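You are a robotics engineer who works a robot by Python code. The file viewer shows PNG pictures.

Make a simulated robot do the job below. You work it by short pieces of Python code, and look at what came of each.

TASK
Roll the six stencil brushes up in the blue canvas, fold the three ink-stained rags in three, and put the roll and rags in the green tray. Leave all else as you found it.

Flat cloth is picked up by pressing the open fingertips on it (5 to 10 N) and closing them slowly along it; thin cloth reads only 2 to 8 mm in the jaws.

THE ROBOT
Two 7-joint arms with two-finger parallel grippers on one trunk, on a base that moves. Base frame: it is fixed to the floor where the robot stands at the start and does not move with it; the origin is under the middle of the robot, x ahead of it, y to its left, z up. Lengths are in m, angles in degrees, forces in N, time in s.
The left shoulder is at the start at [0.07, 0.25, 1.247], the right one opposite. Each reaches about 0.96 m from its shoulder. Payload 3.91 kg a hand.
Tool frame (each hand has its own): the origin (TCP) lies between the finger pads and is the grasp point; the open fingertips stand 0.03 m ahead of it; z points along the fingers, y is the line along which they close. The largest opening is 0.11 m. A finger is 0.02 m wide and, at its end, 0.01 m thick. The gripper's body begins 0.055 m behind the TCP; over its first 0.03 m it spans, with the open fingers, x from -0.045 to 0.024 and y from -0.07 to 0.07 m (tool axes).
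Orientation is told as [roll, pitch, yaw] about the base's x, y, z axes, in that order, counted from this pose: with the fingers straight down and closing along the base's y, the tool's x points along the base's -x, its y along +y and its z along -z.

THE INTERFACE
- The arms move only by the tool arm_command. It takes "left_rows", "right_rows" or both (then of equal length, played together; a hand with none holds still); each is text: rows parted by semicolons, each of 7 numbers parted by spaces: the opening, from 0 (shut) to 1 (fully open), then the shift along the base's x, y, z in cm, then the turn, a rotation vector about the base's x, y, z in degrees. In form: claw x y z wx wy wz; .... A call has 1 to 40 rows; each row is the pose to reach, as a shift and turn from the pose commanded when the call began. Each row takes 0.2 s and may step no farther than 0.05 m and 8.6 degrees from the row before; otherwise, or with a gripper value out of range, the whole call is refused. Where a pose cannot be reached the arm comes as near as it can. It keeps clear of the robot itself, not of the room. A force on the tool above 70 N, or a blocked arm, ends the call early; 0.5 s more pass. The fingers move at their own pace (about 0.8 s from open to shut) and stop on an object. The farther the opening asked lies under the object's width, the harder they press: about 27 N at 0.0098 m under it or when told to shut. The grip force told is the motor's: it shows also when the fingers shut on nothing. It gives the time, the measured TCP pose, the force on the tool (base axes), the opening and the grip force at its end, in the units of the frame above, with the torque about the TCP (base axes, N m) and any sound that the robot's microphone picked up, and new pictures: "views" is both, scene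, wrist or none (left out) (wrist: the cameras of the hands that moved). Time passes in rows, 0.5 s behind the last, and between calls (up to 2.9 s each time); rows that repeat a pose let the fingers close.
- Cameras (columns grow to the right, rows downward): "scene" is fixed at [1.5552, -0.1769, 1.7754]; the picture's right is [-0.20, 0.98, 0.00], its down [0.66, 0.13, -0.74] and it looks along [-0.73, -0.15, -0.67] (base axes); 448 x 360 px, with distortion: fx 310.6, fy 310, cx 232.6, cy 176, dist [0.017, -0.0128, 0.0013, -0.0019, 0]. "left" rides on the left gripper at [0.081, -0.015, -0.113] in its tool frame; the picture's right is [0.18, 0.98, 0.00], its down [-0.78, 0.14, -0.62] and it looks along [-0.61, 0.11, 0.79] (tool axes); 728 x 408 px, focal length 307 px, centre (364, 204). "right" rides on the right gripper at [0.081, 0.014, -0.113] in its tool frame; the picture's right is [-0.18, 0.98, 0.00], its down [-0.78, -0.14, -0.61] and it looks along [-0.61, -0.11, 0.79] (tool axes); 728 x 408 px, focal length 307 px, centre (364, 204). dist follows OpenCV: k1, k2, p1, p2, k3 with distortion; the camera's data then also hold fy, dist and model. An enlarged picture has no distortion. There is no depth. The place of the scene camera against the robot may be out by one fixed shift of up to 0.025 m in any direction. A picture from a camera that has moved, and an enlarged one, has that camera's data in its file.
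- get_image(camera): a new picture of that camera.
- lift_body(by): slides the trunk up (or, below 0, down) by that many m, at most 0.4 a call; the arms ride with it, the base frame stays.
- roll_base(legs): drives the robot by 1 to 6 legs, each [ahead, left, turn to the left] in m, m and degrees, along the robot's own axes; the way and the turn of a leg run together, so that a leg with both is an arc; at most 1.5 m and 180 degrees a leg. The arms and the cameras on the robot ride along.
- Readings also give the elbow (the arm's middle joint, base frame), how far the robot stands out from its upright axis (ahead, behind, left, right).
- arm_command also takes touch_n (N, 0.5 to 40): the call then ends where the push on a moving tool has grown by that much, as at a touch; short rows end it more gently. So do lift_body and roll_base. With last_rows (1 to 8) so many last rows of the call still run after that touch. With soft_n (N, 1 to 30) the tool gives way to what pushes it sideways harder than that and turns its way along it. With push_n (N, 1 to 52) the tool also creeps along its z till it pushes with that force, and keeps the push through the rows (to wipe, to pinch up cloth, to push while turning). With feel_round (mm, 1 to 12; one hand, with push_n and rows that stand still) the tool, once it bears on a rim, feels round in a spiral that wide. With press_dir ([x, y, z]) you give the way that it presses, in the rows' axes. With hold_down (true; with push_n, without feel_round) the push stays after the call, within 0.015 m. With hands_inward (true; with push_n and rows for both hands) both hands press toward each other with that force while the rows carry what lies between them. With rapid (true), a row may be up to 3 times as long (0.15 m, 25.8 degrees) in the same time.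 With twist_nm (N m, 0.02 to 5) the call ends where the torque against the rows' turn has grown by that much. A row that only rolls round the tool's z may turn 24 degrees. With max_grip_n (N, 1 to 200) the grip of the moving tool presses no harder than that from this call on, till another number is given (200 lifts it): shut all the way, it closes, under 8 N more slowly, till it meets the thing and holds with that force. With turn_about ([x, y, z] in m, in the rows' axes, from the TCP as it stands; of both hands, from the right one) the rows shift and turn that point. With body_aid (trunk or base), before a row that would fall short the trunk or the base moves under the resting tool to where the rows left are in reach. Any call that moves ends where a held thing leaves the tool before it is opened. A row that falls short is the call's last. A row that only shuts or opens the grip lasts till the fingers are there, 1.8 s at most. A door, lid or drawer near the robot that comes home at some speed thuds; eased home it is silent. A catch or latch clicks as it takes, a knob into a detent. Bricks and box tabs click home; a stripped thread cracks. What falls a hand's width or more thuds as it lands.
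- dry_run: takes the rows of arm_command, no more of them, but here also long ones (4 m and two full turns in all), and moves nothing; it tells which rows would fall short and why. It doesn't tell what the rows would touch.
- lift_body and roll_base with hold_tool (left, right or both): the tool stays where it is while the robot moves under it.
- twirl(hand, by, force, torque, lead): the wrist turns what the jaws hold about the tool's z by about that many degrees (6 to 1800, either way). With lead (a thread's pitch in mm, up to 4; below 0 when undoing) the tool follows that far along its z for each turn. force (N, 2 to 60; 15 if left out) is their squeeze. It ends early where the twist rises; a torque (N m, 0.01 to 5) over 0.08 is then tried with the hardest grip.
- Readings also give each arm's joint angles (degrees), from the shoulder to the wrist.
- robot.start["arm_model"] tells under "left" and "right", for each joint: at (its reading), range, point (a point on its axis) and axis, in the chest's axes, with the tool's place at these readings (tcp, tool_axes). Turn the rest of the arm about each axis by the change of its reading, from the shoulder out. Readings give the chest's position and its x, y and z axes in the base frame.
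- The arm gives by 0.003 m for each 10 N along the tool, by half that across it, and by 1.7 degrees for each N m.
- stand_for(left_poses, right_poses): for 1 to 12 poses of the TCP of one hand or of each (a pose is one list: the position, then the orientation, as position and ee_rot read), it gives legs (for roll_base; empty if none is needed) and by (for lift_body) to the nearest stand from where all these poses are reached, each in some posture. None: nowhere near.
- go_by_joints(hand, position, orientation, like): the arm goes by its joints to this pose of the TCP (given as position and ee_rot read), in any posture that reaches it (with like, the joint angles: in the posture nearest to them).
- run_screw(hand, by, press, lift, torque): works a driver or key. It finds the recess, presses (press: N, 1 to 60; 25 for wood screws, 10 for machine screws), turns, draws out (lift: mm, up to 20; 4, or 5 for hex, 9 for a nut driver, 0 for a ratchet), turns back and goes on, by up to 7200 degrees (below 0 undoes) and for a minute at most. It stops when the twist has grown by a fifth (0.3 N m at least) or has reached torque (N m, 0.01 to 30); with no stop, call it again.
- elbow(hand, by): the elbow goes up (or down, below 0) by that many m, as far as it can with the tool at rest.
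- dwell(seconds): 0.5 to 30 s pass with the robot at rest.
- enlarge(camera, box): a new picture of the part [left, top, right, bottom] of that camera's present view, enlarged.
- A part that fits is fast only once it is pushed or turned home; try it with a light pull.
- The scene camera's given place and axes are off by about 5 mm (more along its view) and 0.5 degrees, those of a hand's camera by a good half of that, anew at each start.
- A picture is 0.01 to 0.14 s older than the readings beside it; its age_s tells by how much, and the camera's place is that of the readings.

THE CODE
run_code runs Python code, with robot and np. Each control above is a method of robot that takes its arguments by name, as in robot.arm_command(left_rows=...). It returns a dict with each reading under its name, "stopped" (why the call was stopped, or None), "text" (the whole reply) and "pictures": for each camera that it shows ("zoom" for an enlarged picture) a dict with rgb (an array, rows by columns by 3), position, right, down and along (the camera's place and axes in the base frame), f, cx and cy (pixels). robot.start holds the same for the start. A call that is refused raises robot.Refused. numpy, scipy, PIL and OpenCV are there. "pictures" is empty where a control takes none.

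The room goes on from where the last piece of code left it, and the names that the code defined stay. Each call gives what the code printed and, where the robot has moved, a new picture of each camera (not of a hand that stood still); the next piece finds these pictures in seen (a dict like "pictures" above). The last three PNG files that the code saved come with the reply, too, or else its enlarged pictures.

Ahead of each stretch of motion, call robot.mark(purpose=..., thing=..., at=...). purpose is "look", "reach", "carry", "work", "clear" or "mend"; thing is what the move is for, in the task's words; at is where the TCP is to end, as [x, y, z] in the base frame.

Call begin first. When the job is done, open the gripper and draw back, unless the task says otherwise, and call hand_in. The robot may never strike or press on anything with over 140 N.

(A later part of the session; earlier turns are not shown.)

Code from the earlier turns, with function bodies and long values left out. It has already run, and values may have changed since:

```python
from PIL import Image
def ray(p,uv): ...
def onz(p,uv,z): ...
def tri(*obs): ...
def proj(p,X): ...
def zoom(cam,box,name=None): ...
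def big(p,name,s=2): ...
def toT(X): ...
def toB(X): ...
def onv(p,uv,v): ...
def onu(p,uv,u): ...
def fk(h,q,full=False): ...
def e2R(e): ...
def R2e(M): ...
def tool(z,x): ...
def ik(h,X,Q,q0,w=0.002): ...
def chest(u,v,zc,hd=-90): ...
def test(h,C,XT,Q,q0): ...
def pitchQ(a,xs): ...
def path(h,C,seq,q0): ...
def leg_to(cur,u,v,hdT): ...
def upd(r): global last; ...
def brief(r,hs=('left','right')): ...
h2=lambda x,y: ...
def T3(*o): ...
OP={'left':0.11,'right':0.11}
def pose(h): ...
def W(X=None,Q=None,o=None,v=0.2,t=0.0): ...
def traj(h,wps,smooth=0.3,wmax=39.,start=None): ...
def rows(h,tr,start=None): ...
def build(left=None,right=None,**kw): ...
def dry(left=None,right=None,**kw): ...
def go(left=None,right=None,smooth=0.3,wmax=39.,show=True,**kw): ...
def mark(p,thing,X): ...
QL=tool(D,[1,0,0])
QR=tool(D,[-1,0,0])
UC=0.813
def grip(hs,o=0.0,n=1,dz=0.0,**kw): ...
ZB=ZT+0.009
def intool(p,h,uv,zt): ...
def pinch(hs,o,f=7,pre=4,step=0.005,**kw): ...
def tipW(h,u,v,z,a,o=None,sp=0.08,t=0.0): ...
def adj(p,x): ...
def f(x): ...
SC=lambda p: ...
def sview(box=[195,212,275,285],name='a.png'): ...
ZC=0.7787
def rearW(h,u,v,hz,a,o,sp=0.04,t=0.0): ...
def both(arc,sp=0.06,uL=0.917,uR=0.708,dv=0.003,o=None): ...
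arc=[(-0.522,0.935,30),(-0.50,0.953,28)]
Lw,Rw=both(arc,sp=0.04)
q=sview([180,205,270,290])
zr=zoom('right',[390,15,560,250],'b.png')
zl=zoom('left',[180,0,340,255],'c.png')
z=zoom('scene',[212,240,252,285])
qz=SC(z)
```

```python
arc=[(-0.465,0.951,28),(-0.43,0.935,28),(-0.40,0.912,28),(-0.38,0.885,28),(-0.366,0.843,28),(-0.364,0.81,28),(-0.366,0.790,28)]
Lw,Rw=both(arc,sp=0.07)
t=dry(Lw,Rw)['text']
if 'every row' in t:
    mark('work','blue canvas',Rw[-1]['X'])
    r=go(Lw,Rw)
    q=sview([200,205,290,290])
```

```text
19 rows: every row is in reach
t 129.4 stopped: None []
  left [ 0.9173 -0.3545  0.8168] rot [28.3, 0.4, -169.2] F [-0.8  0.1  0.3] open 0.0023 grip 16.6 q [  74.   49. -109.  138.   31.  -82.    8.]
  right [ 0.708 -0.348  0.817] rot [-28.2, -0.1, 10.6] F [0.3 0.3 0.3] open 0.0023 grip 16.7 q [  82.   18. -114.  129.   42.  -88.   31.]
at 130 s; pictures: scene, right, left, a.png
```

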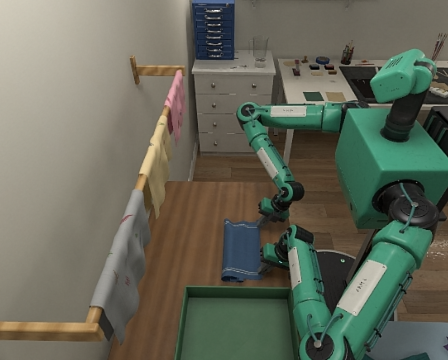

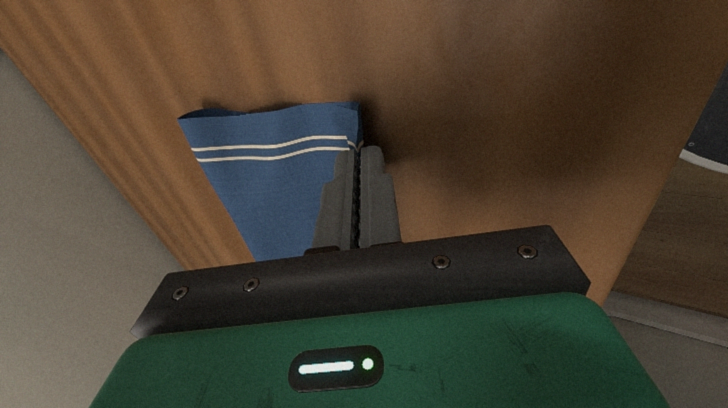

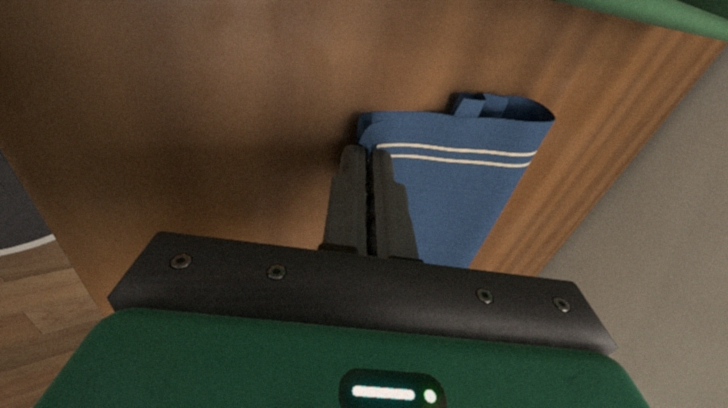

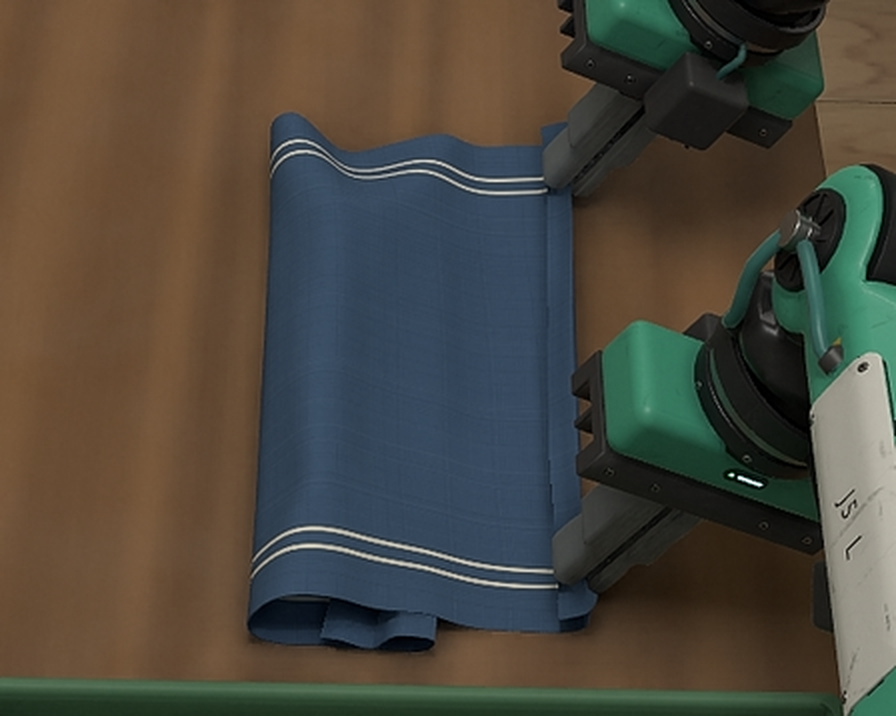

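```python
print('front',[toT(onz(q,h2(*a),0.795)) for a in [(270,170),(261,370),(250,580)]],'inner fold',toT(onz(q,h2(437,635),0.783)))
mark('clear','blue canvas',[0.708,-0.34,0.85])
Lw=[tipW('left',0.917,-0.369,0.7915,28,o=0.014,t=0.6),tipW('left',0.917,-0.352,0.82,24,o=0.02,sp=0.07)]
Rw=[tipW('right',0.708,-0.363,0.7915,28,o=0.014,t=0.6),tipW('right',0.708,-0.346,0.82,24,o=0.02,sp=0.07)]
Lw+=[tipW('left',0.90,-0.385,0.845,12,o=0.06,sp=0.12),tipW('left',UC+0.004,-0.458,0.84,0,o=0.098,sp=0.11)]
Rw+=[tipW('right',0.66,-0.38,0.845,12,sp=0.15),W([0.60,-0.53,0.86],QR,0.11,v=0.15)]
r=go(Lw,Rw)
q=sview([200,205,290,290])
```

```text
front [array([ 0.7119, -0.5017,  0.795 ]), array([ 0.8242, -0.502 ,  0.795 ]), array([ 0.927 , -0.5028,  0.795 ])] inner fold [ 0.9437 -0.4257  0.783 ]
t 133.9 stopped: None []
  left [ 0.8163 -0.4584  0.8691] rot [-0.1, 0.1, -169.0] F [ 0.3  0.1 -0.3] open 0.0984 grip 0.1 q [ 84.  30. -96. 108.  82. -83. -12.]
  right [ 0.6008 -0.5314  0.8594] rot [0.1, 0.2, 10.9] F [-0.8 -0.1  0.4] open 0.1098 grip 0.1 q [  89.   34. -104.   98.   87.  -76.  -24.]
at 134 s; pictures: scene, right, left, a.png
```

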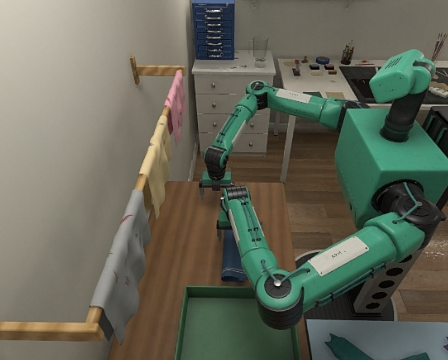

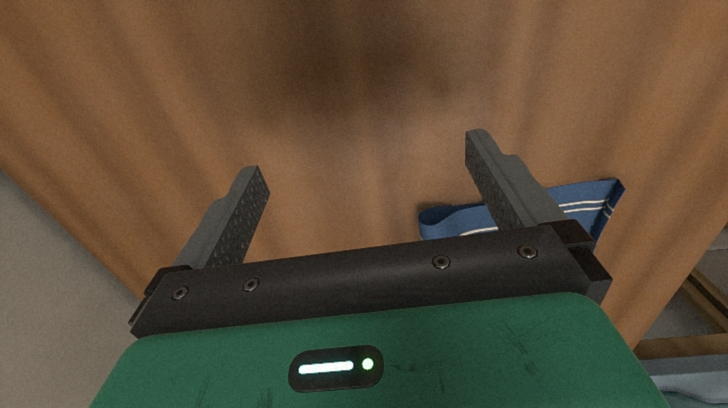

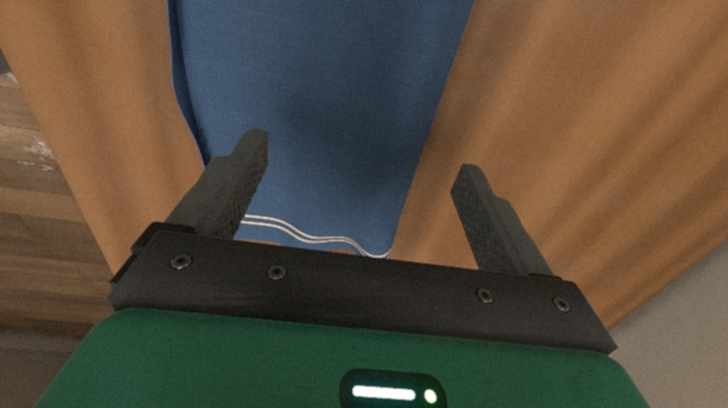

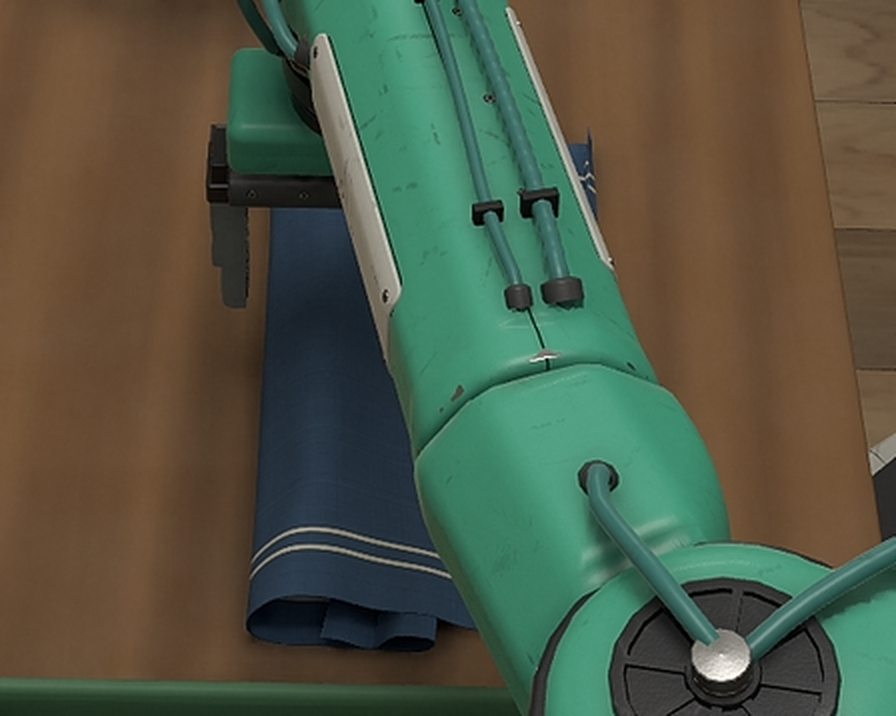

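```python
mark('work','blue canvas',[UC+0.003,-0.478,0.8105])
u=UC+0.003
Lw=[W([u,-0.461,0.83],QL,v=0.07),W([u,-0.461,0.8108],v=0.03),W([u,-0.478,0.8108],o=0.046,t=1.8)]
r=go(Lw,None,max_grip_n=6)
r=go([(pose('left')[0],QL,0.034)])
q=sview([200,205,290,290])
```

```text
t 138.9 stopped: None []
  left [ 0.8165 -0.4776  0.8111] rot [-0.2, -0.1, -169.4] F [0.1 0.4 1.3] open 0.0471 grip 1.9 q [ 79.  28. -99. 102.  78. -78. -16.]
t 139.3 stopped: None []
  left [ 0.8163 -0.478   0.8115] rot [0.0, -0.1, -168.9] F [-0.1  0.3  0.2] open 0.0456 grip 4.6 q [ 79.  28. -99. 102.  77. -78. -15.]
at 140 s; pictures: scene, left, a.png
```

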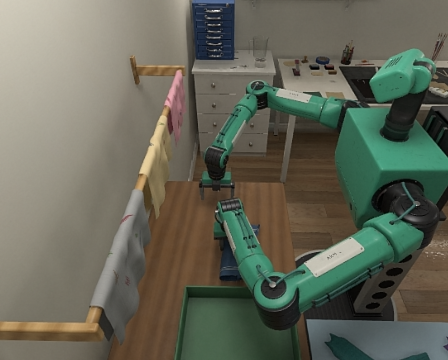

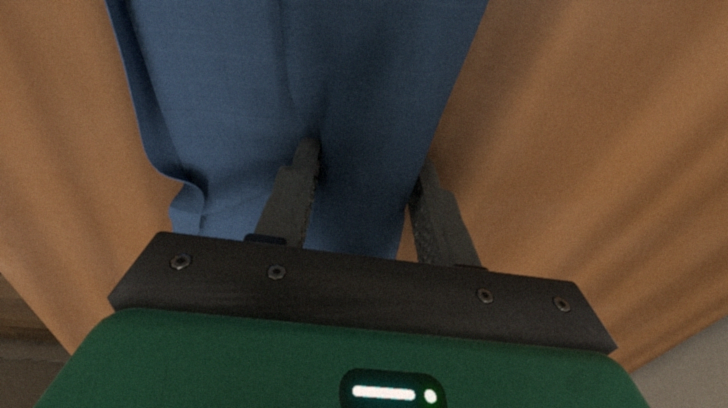

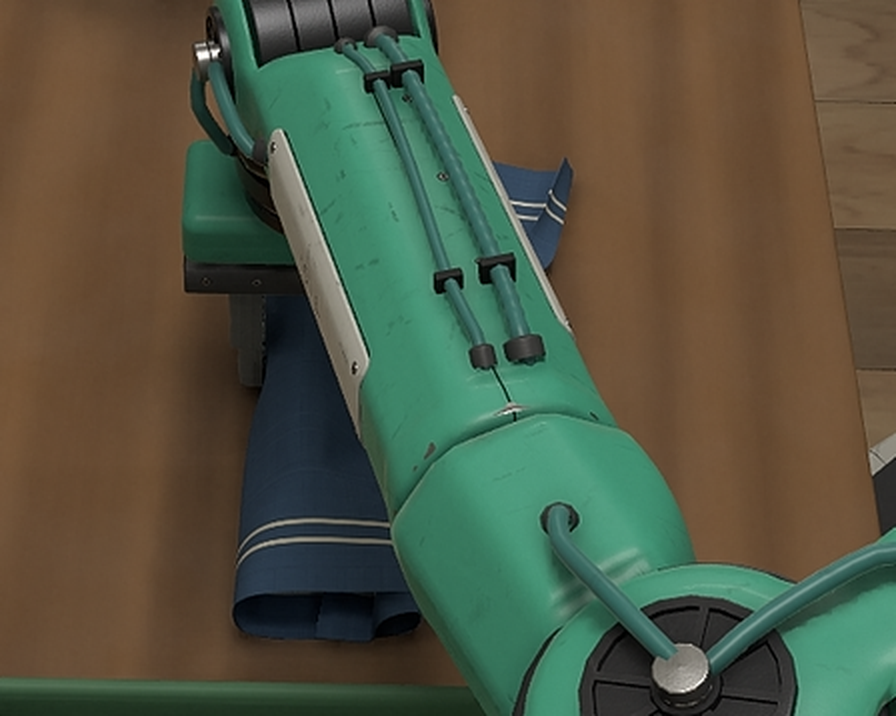

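```python
OP['left']=0.028
mark('work','blue canvas',[0.84,-0.60,0.925])
Lw=[W([u,-0.485,0.83],v=0.04),W([0.83,-0.54,0.885],pitchQ(10,1),v=0.07),W([0.842,-0.60,0.925],pitchQ(18,1),v=0.07)]
r=go(Lw,None,max_grip_n=7)
q=sview([180,195,270,285])
pr=robot.get_image(camera='right')['pictures']['right'];Image.fromarray(pr['rgb']).save('b.png')
```

```text
t 141.2 stopped: stopped in row 7 (left hand): the held thing left the tool; the commanded pose is now the measured one []
  left [ 0.824  -0.5142  0.8584] rot [5.3, 0.0, -168.9] F [ 0.3 -0.2  0. ] open 0.0334 grip 0.1 q [ 84.  29. -97. 101.  77. -79. -17.]
    left off by 0.1101
at 141 s; pictures: scene, left, a.png, b.png
```

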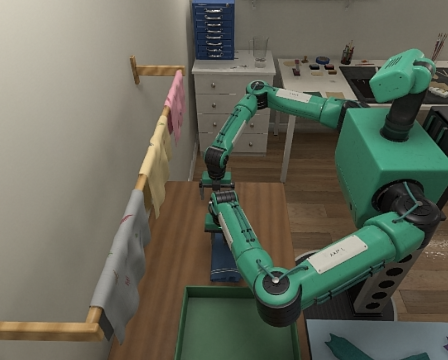

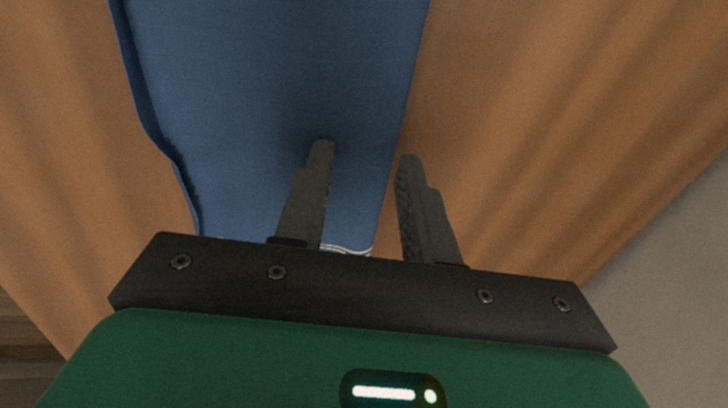

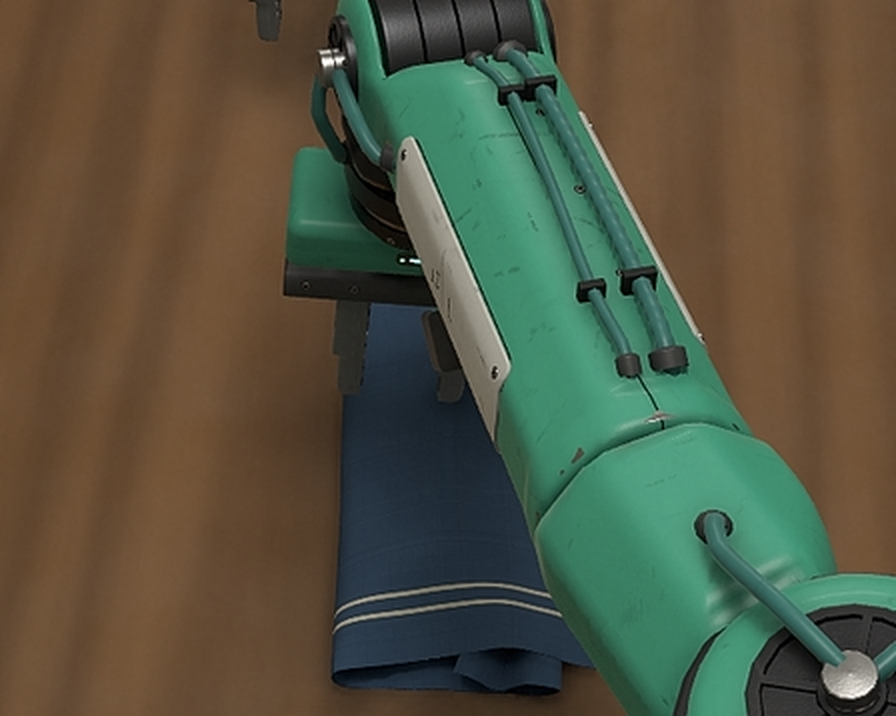

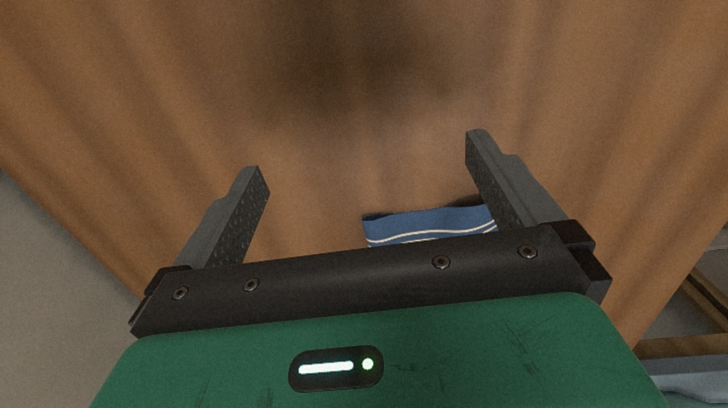

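```python
p=robot.get_image(camera='left')['pictures']['left']
print('hem base',[toT(onz(p,a,0.779)).round(3) for a in [(115,0),(150,125),(183,165),(203,232)]])
print('hem top',[toT(onz(p,a,0.795)).round(3) for a in [(107,0),(140,122),(172,162),(194,232)]])
print('front',[toT(onz(p,a,0.787)).round(3) for a in [(432,0),(400,140),(373,250)]])
print('scene',toT(onz(q,h2(333,675),0.785)),toT(onz(q,h2(560,685),0.782)),toT(onz(q,h2(457,672),0.79)),toT(onz(q,h2(595,667),0.779)))
z=zoom('left',[90,0,450,270],'a.png')
```

```text
hem base [array([ 0.869, -0.388,  0.779]), array([ 0.804, -0.39 ,  0.779]), array([ 0.776, -0.404,  0.779]), array([ 0.713, -0.409,  0.779])]
hem top [array([ 0.872, -0.393,  0.795]), array([ 0.813, -0.393,  0.795]), array([ 0.789, -0.405,  0.795]), array([ 0.729, -0.409,  0.795])]
front [array([ 0.898, -0.543,  0.787]), array([ 0.819, -0.546,  0.787]), array([ 0.713, -0.55 ,  0.787])]
scene [ 0.9446 -0.5403  0.785 ] [ 0.9462 -0.4417  0.782 ] [ 0.9453 -0.4864  0.79  ] [ 0.9357 -0.4263  0.779 ]
at 141 s; pictures: a.png
```

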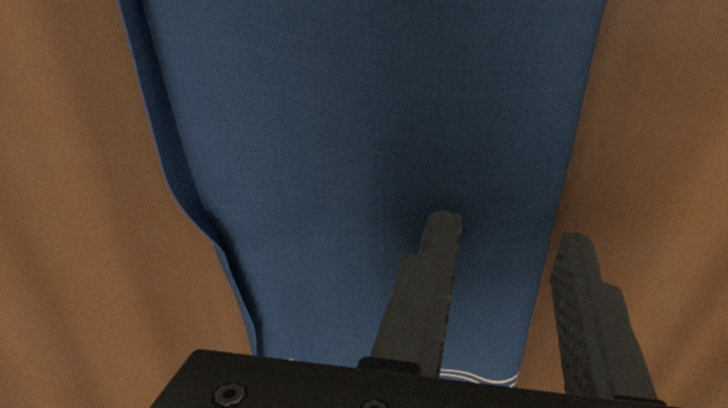

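```python
mark('mend','blue canvas',[0.705,-0.405,0.84])
Lw=[W([0.85,-0.48,0.865],QL,0.034,v=0.12),W([0.912,-0.39,0.855],v=0.15),W([0.912,-0.388,0.84],v=0.06)]
Rw=[W(t=0.3),W([0.695,-0.415,0.855],QR,0.034,v=0.15),W([0.705,-0.405,0.84],v=0.06)]
r=go(Lw,Rw,max_grip_n=20)
q=sview([190,205,280,290])
```

```text
t 144.4 stopped: None []
  left [ 0.9119 -0.3887  0.8404] rot [0.1, -0.1, -169.0] F [ 0.3 -0.2 -0.4] open 0.0334 grip 0.0 q [  81.   46. -100.  123.   75.  -80.  -12.]
  right [ 0.7047 -0.4046  0.8397] rot [-0.2, 0.1, 10.8] F [-0.7 -0.1  0.4] open 0.0342 grip 0.0 q [  86.   24. -105.  112.   80.  -76.    2.]
at 144 s; pictures: scene, right, left, a.png
```

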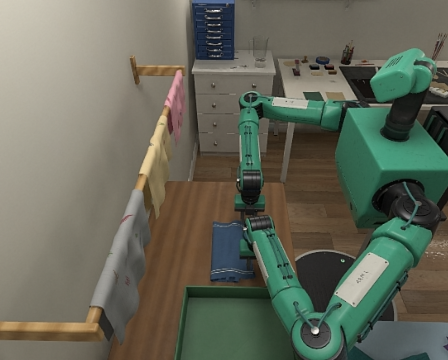

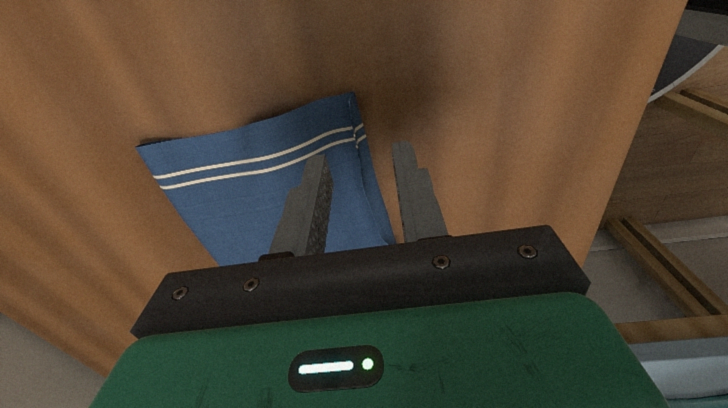

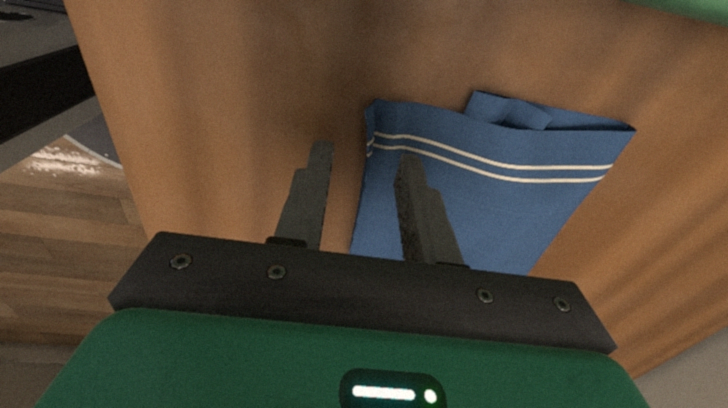

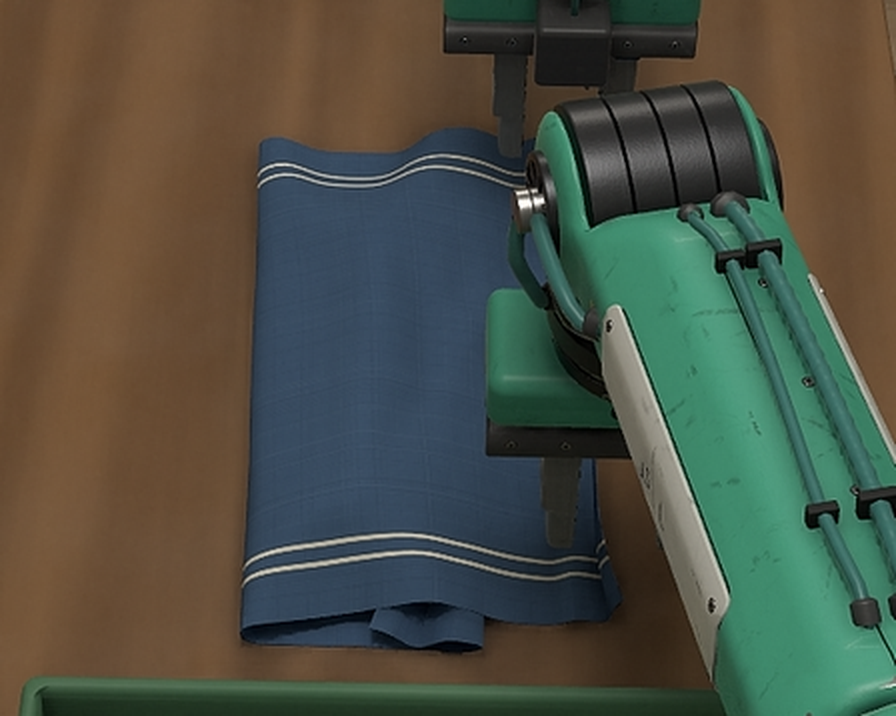

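```python
print(toT(onz(seen['left'],(367,150),0.78)),toT(onz(seen['right'],(366,140),0.78)))
mark('mend','blue canvas',[0.707,-0.407,0.808])
r=go([W([0.912,-0.391,0.82],o=0.024,v=0.05),W([0.912,-0.391,0.8085],v=0.025)],[W([0.707,-0.407,0.82],o=0.024,v=0.05),W([0.707,-0.407,0.8075],v=0.025)])
r=pinch(['left','right'],0.024,f=5,pre=2,step=0.0081)
if min(r['left_opening'],r['right_opening'])>0.0012:
    arc=[(-0.402,0.80,4),(-0.415,0.84,12),(-0.445,0.885,20),(-0.49,0.912,25),(-0.545,0.92,28)]
    Lw=[tipW('left',0.912,a[0]+0.008*(1-k/4),a[1]+0.008*k/4,a[2],sp=0.07) for k,a in enumerate(arc)]
    Rw=[tipW('right',0.707,a[0]-0.008*(1-k/4),a[1]-0.008*k/4,a[2],sp=0.07) for k,a in enumerate(arc)]
    mark('mend','blue canvas',Rw[-1]['X'])
    r=go(Lw,Rw)
    q=sview([180,205,270,290])
```

```text
[ 0.9028 -0.3925  0.78  ] [ 0.7081 -0.4034  0.78  ]
t 146.0 stopped: None []
  left [ 0.9118 -0.3907  0.8083] rot [0.0, -0.2, -169.0] F [-0.1 -0.1  1.4] open 0.0251 grip 0.1 q [  78.   46. -101.  121.   72.  -77.  -13.]
  right [ 0.7071 -0.4067  0.808 ] rot [0.0, 0.2, 10.8] F [-0.4 -0.1  0.6] open 0.0239 grip 0.1 q [  83.   23. -106.  110.   77.  -75.    1.]
t 152.7 stopped: None []
  left [ 0.9117 -0.3909  0.8083] rot [0.0, 0.0, -169.1] F [-0.6 -0.4  4.8] open 0.0019 grip 16.1 q [  77.   45. -101.  120.   72.  -78.  -13.]
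  right [ 0.7072 -0.4078  0.807 ] rot [0.0, 0.1, 10.8] F [ 0.5 -0.1  3.8] open 0.0023 grip 16.6 q [  83.   23. -106.  110.   77.  -75.    1.]
t 156.8 stopped: None []
  left [ 0.9127 -0.5309  0.9519] rot [28.1, -0.2, -169.3] F [ 0.4 -0.1 -0.5] open 0.0019 grip 16.0 q [ 90.  45. -94. 117.  60. -78. -15.]
  right [ 0.707  -0.5308  0.9362] rot [-28.1, 0.1, 10.8] F [-0.4  0.2  0.7] open 0.0023 grip 16.3 q [  96.   23. -104.  109.   63.  -77.    2.]
at 157 s; pictures: scene, right, left, a.png
```

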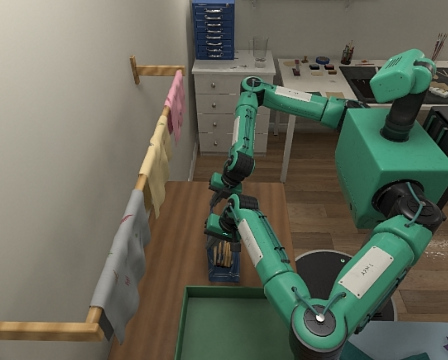

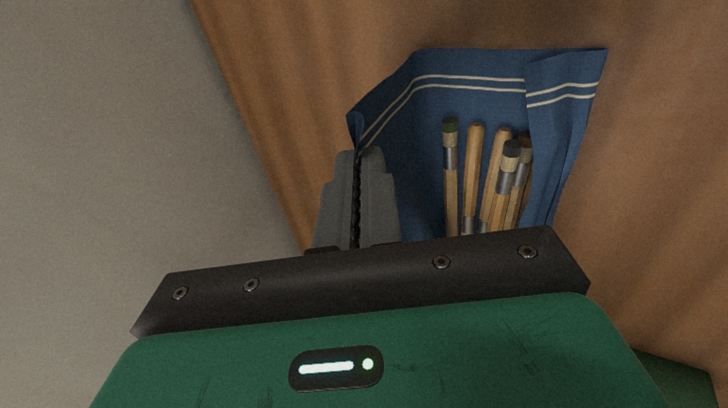

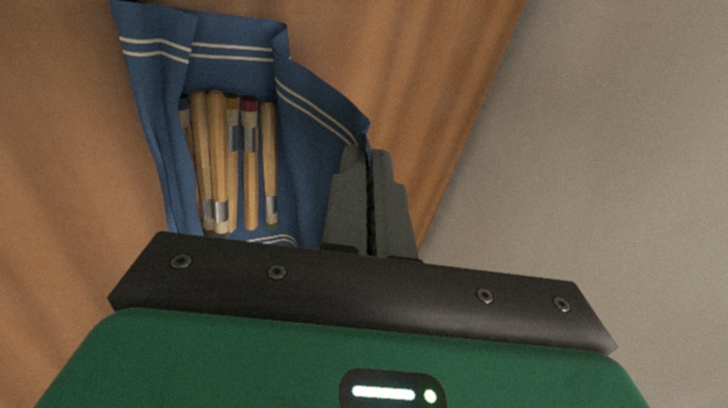

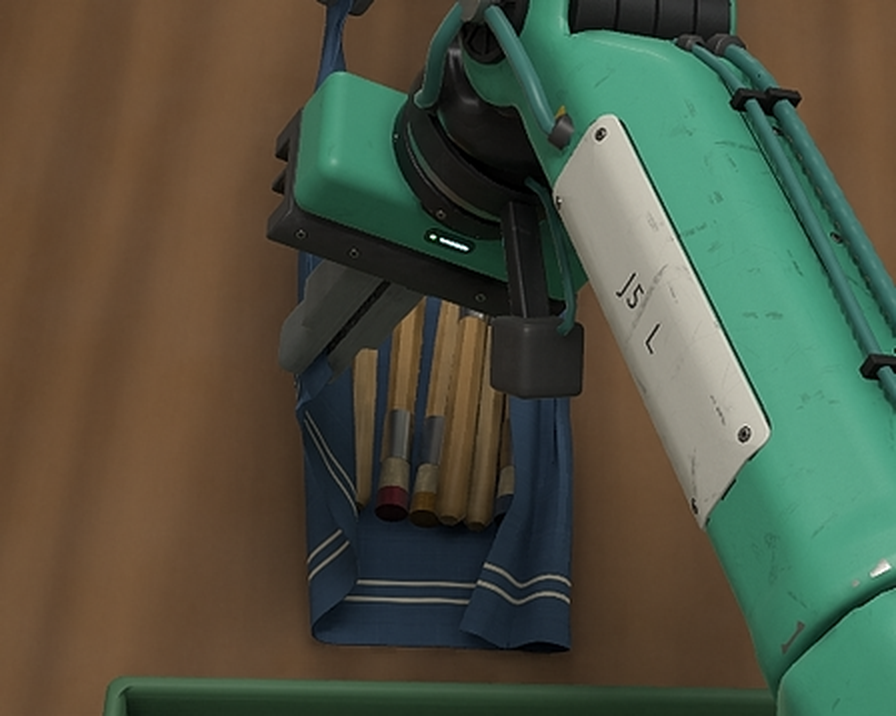

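```python
pr,pl=seen['right'],seen['left']
print('-u ends',[toT(onz(pr,a,ZB)).round(3) for a in [(450,121),(476,126),(503,131),(524,139)]])
print('+u ends',[toT(onz(pl,a,ZB)).round(3) for a in [(268,104),(249,101),(233,99),(198,94),(183,99)]])
print('base fold front',toT(onz(pr,(417,49),ZC)),toT(onz(pl,(286,24),ZC)),' rear',toT(onz(pr,(607,49),ZC+.003)),toT(onz(q,h2(572,650),ZC+.003)))
zr=zoom('right',[400,30,620,240],'b.png');zl=zoom('left',[100,0,320,250],'c.png')
```

```text
-u ends [array([ 0.742, -0.534,  0.786]), array([ 0.746, -0.513,  0.786]), array([ 0.749, -0.492,  0.786]), array([ 0.755, -0.476,  0.786])]
+u ends [array([ 0.886, -0.531,  0.786]), array([ 0.889, -0.515,  0.786]), array([ 0.891, -0.503,  0.786]), array([ 0.895, -0.479,  0.786]), array([ 0.891, -0.468,  0.786])]
base fold front [ 0.6859 -0.5614  0.7787] [ 0.9471 -0.547   0.7787]  rear [ 0.6932 -0.4385  0.7817] [ 0.9499 -0.4395  0.7817]
at 158 s; pictures: b.png, c.png
```

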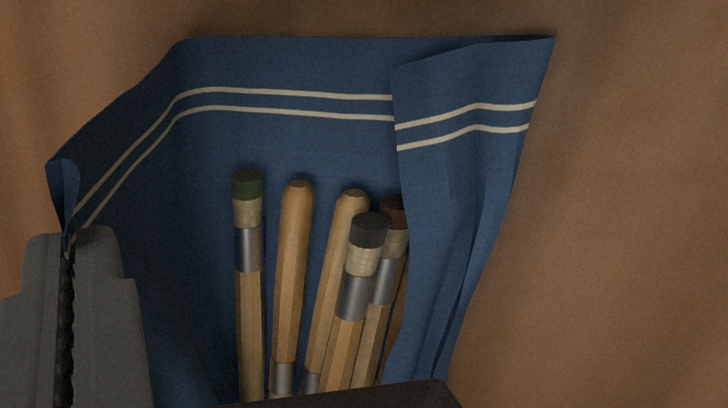

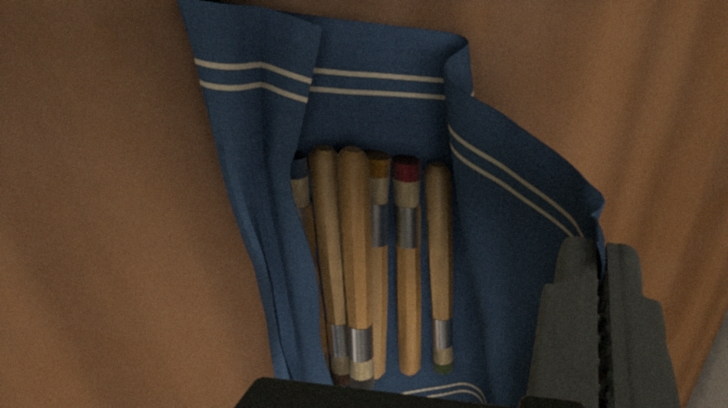

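```python
arc=[(-0.536,0.938,28),(-0.506,0.968,28)]
Lw=[tipW('left',0.912,a[0],a[1]+0.006,a[2],sp=0.035) for a in arc];Rw=[tipW('right',0.707,a[0],a[1]-0.006,a[2],sp=0.035) for a in arc]
mark('work','blue canvas',Rw[-1]['X'])
r=go(Lw,Rw)
q=sview([190,205,280,290])
```

```text
t 160.1 stopped: None []
  left [ 0.912  -0.4918  1.0009] rot [28.1, 0.2, -169.3] F [ 0.3 -0.2 -0.8] open 0.0019 grip 16.0 q [ 94.  47. -91. 124.  65. -84. -13.]
  right [ 0.707  -0.4918  0.9883] rot [-28.1, 0.1, 10.8] F [-0.3 -0.1  0.2] open 0.0023 grip 16.8 q [ 100.   24. -100.  116.   68.  -82.    5.]
at 160 s; pictures: scene, right, left, a.png
```

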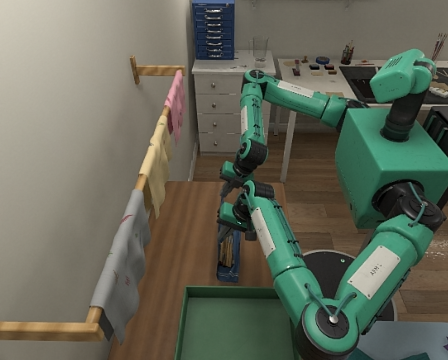

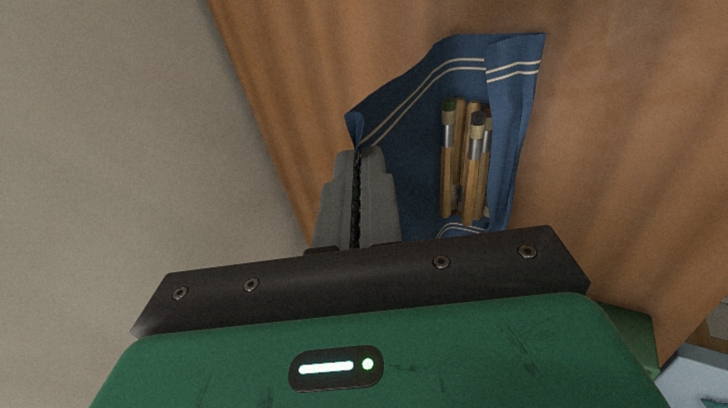

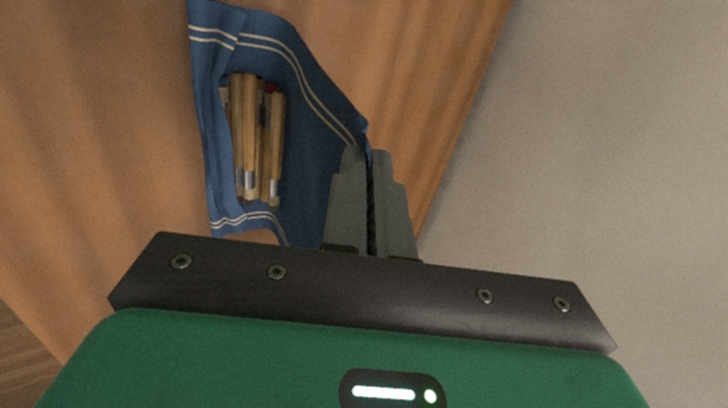

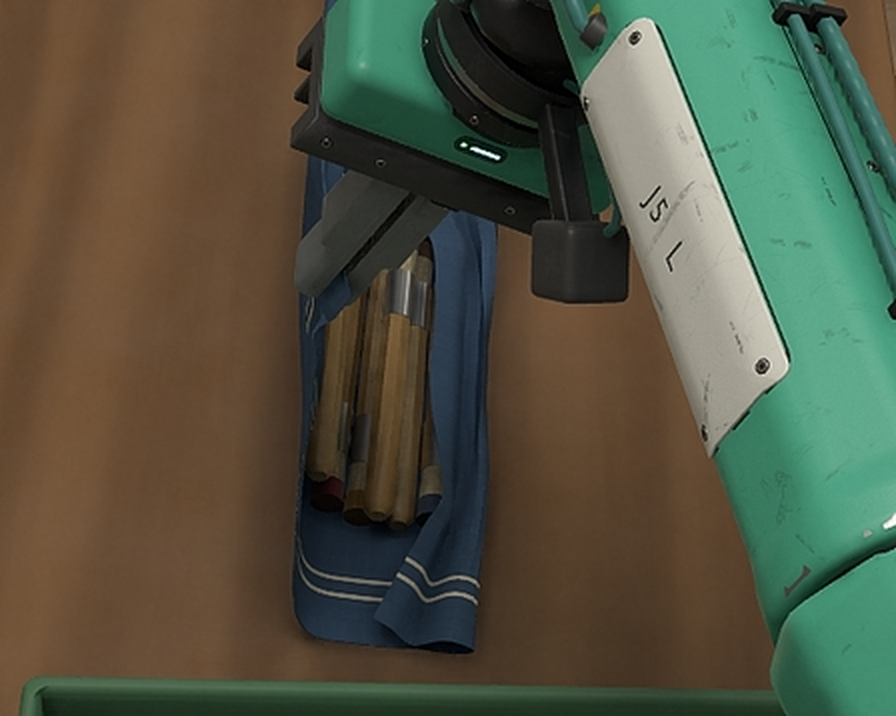

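```python
arc=[(-0.488,0.979,28)]
Lw=[tipW('left',0.912,a[0],a[1]+0.008,a[2],sp=0.03) for a in arc];Rw=[tipW('right',0.707,a[0],a[1]-0.008,a[2],sp=0.03) for a in arc]
mark('work','blue canvas',Rw[-1]['X'])
r=go(Lw,Rw)
q=sview([205,225,260,290])
zr=zoom('right',[400,20,580,240],'b.png');zl=zoom('left',[150,0,330,250],'c.png')
```

```text
t 162.1 stopped: None []
  left [ 0.9114 -0.4738  1.0129] rot [28.1, 0.2, -169.3] F [ 0.3 -0.3 -0.1] open 0.0019 grip 16.2 q [ 95.  48. -90. 127.  67. -85. -11.]
  right [ 0.707  -0.4739  0.9981] rot [-27.9, -0.4, 10.8] F [-0.4 -0.2  0.1] open 0.0023 grip 16.2 q [101.  25. -99. 118.  68. -84.   7.]
at 162 s; pictures: scene, right, left, a.png, b.png, c.png
```

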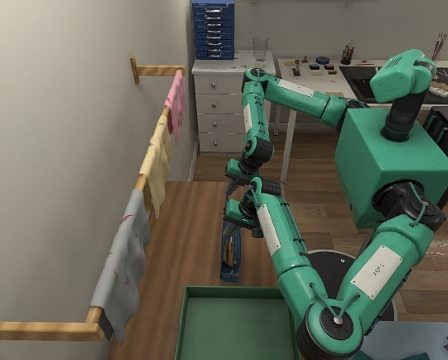

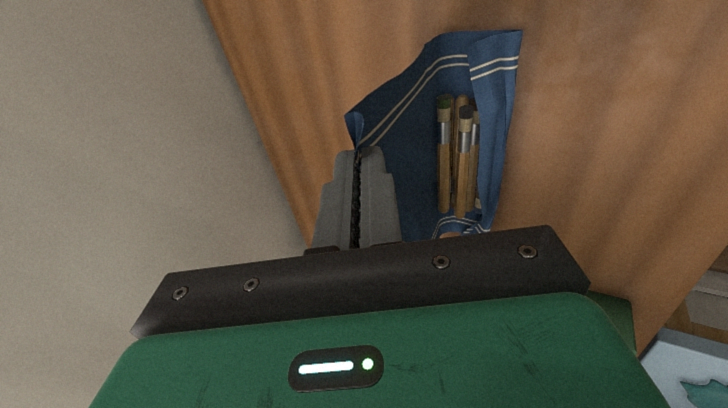

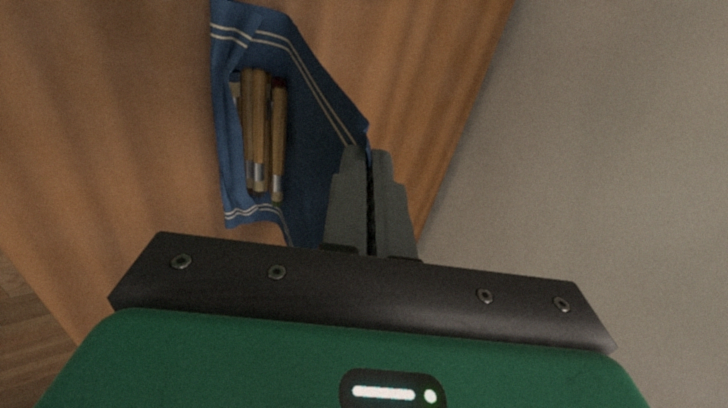

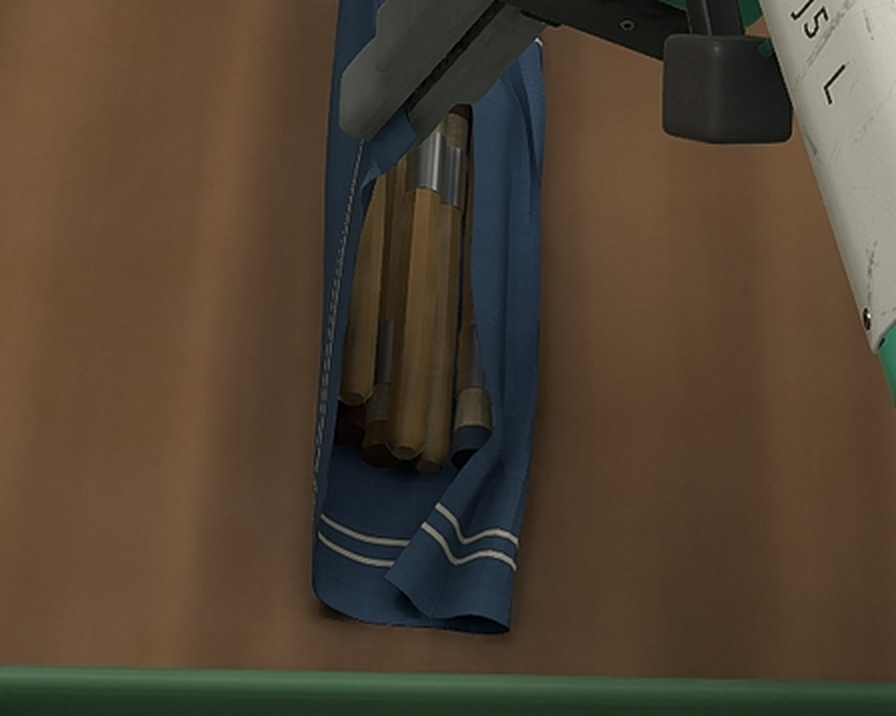

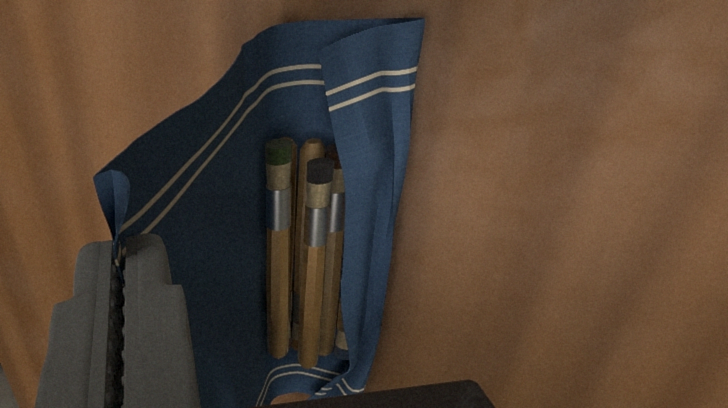

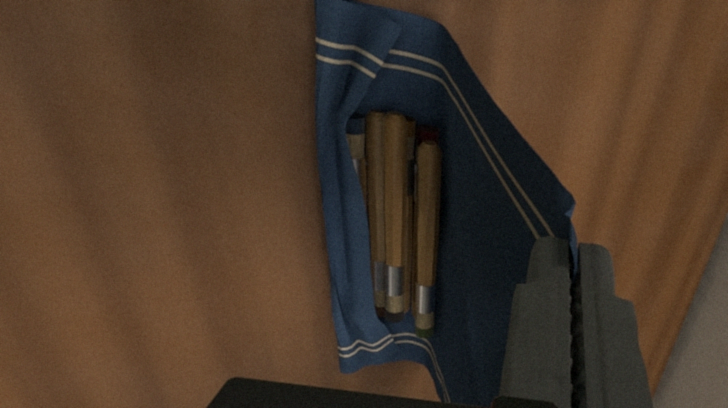

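```python
print('green',*T3((zr,(280,143)),(zl,(424,330))),*T3((zr,(279,356)),(zl,(430,143))))
print('black',*T3((zr,(321,163)),(zl,(395,318))),*T3((zr,(308,365)),(zl,(397,116))))
print('ends',[toT(onz(q,h2(*a),ZB)).round(3) for a in [(345,432),(380,452),(430,465),(470,452)]])
arc=[(-0.462,0.985,28)]
Lw=[tipW('left',0.912,a[0],a[1]+0.009,a[2],sp=0.03) for a in arc];Rw=[tipW('right',0.707,a[0],a[1]-0.009,a[2],sp=0.03) for a in arc]
mark('work','blue canvas',Rw[-1]['X'])
r=go(Lw,Rw)
q=sview([205,225,260,290])
zr=zoom('right',[380,20,560,240],'b.png');zl=zoom('left',[170,0,350,250],'c.png')
```

```text
green [ 0.7408 -0.4942  0.8029] [0.0005, 0.0005] [ 0.8854 -0.497   0.8052] [0.0008, 0.0008]
black [ 0.7531 -0.474   0.7984] [0.0008, 0.0008] [ 0.8975 -0.4803  0.7959] [0.0007, 0.0007]
ends [array([ 0.883, -0.499,  0.786]), array([ 0.89 , -0.487,  0.786]), array([ 0.895, -0.471,  0.786]), array([ 0.89 , -0.458,  0.786])]
t 163.8 stopped: None []
  left [ 0.9124 -0.4483  1.0212] rot [27.5, -0.3, -169.2] F [ 0.3 -0.2 -0.5] open 0.0019 grip 16.7 q [ 96.  49. -90. 131.  69. -86.  -9.]
  right [ 0.707  -0.4481  1.0022] rot [-27.9, 0.1, 10.8] F [-0.4  0.1  0.2] open 0.0023 grip 16.6 q [102.  24. -98. 122.  69. -86.  11.]
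at 165 s; pictures: scene, right, left, a.png, b.png, c.png
```

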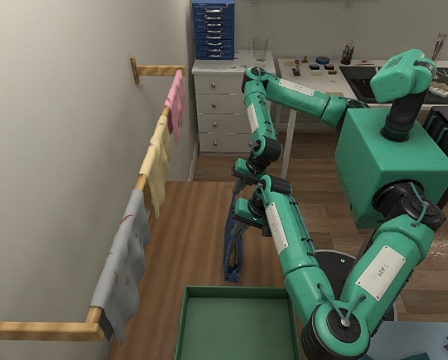

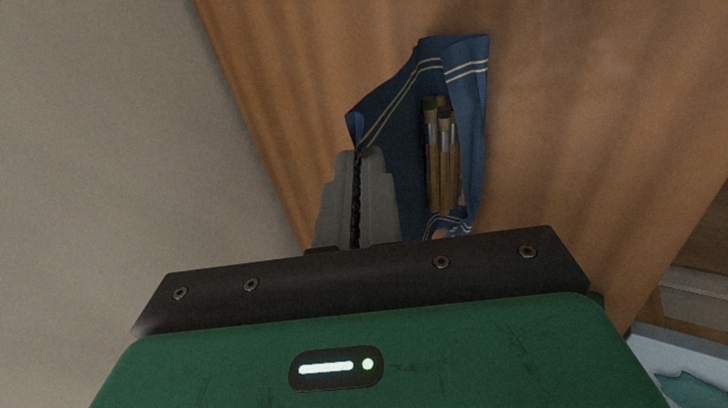

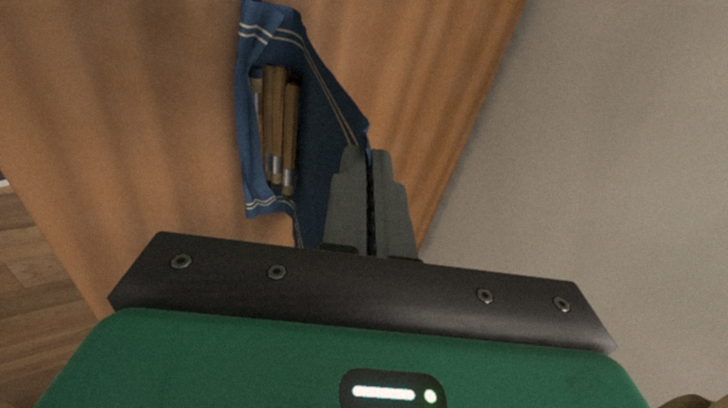

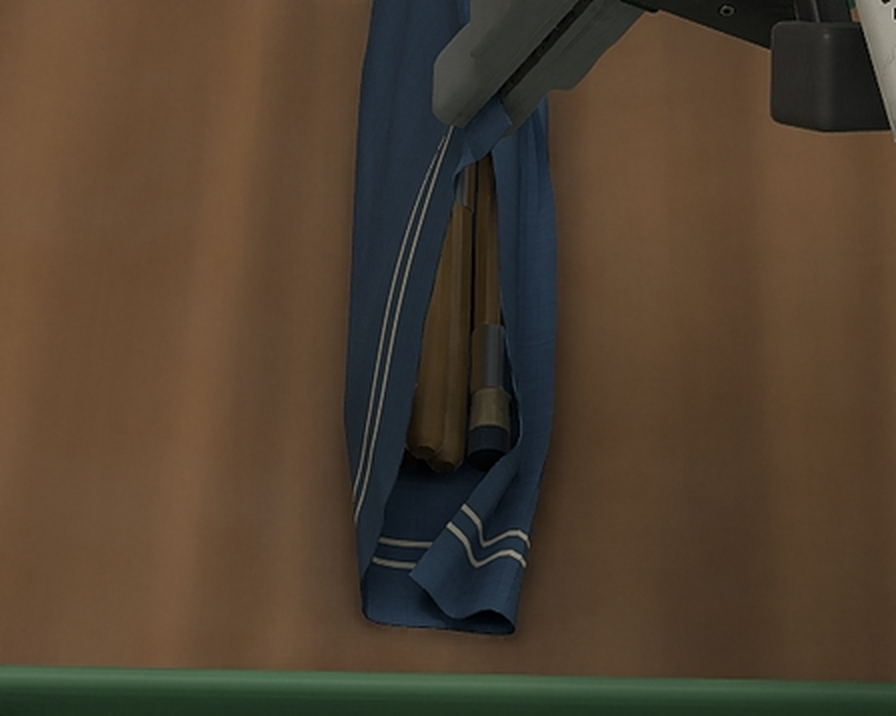

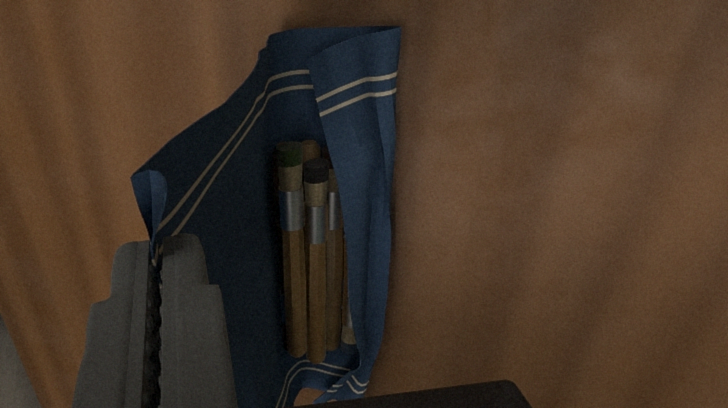

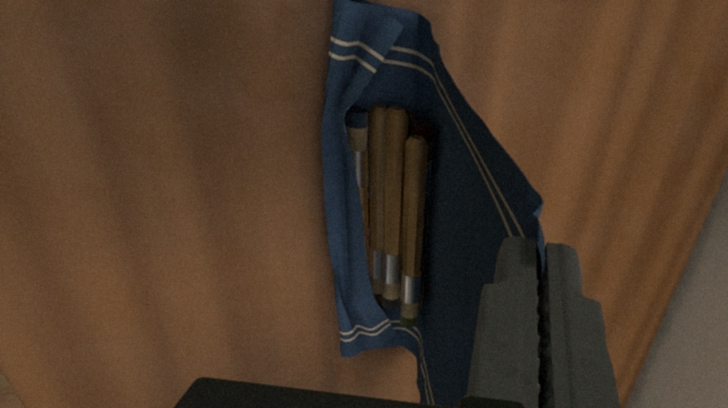

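```python
arc=[(-0.50,0.979,28,0),(-0.56,0.958,28,20),(-0.62,0.918,28,40),(-0.665,0.862,26,60),(-0.688,0.812,20,80),(-0.692,0.787,12,90)]
Lw=[tipW('left',0.912,a[0]-0.008*np.sin(np.radians(a[3])),a[1]+0.008*np.cos(np.radians(a[3])),a[2],sp=0.08) for a in arc]
Rw=[tipW('right',0.707,a[0]+0.008*np.sin(np.radians(a[3])),a[1]-0.008*np.cos(np.radians(a[3])),a[2],sp=0.08) for a in arc]
mark('work','blue canvas',Rw[-1]['X'])
r=go(Lw,Rw)
q=sview([190,215,260,290])
```

```text
t 170.0 stopped: None []
  left [ 0.9112 -0.6928  0.8158] rot [12.0, 0.0, -169.1] F [ 0.5 -0.1 -0.2] open 0.0019 grip 16.3 q [ 79.  25. -94.  68.  75. -70. -45.]
  right [ 0.7072 -0.6777  0.8165] rot [-12.0, 0.2, 10.8] F [-0.4  0.5  0.2] open 0.0023 grip 16.9 q [  83.   12. -102.   64.   79.  -68.  -32.]
at 170 s; pictures: scene, right, left, a.png
```

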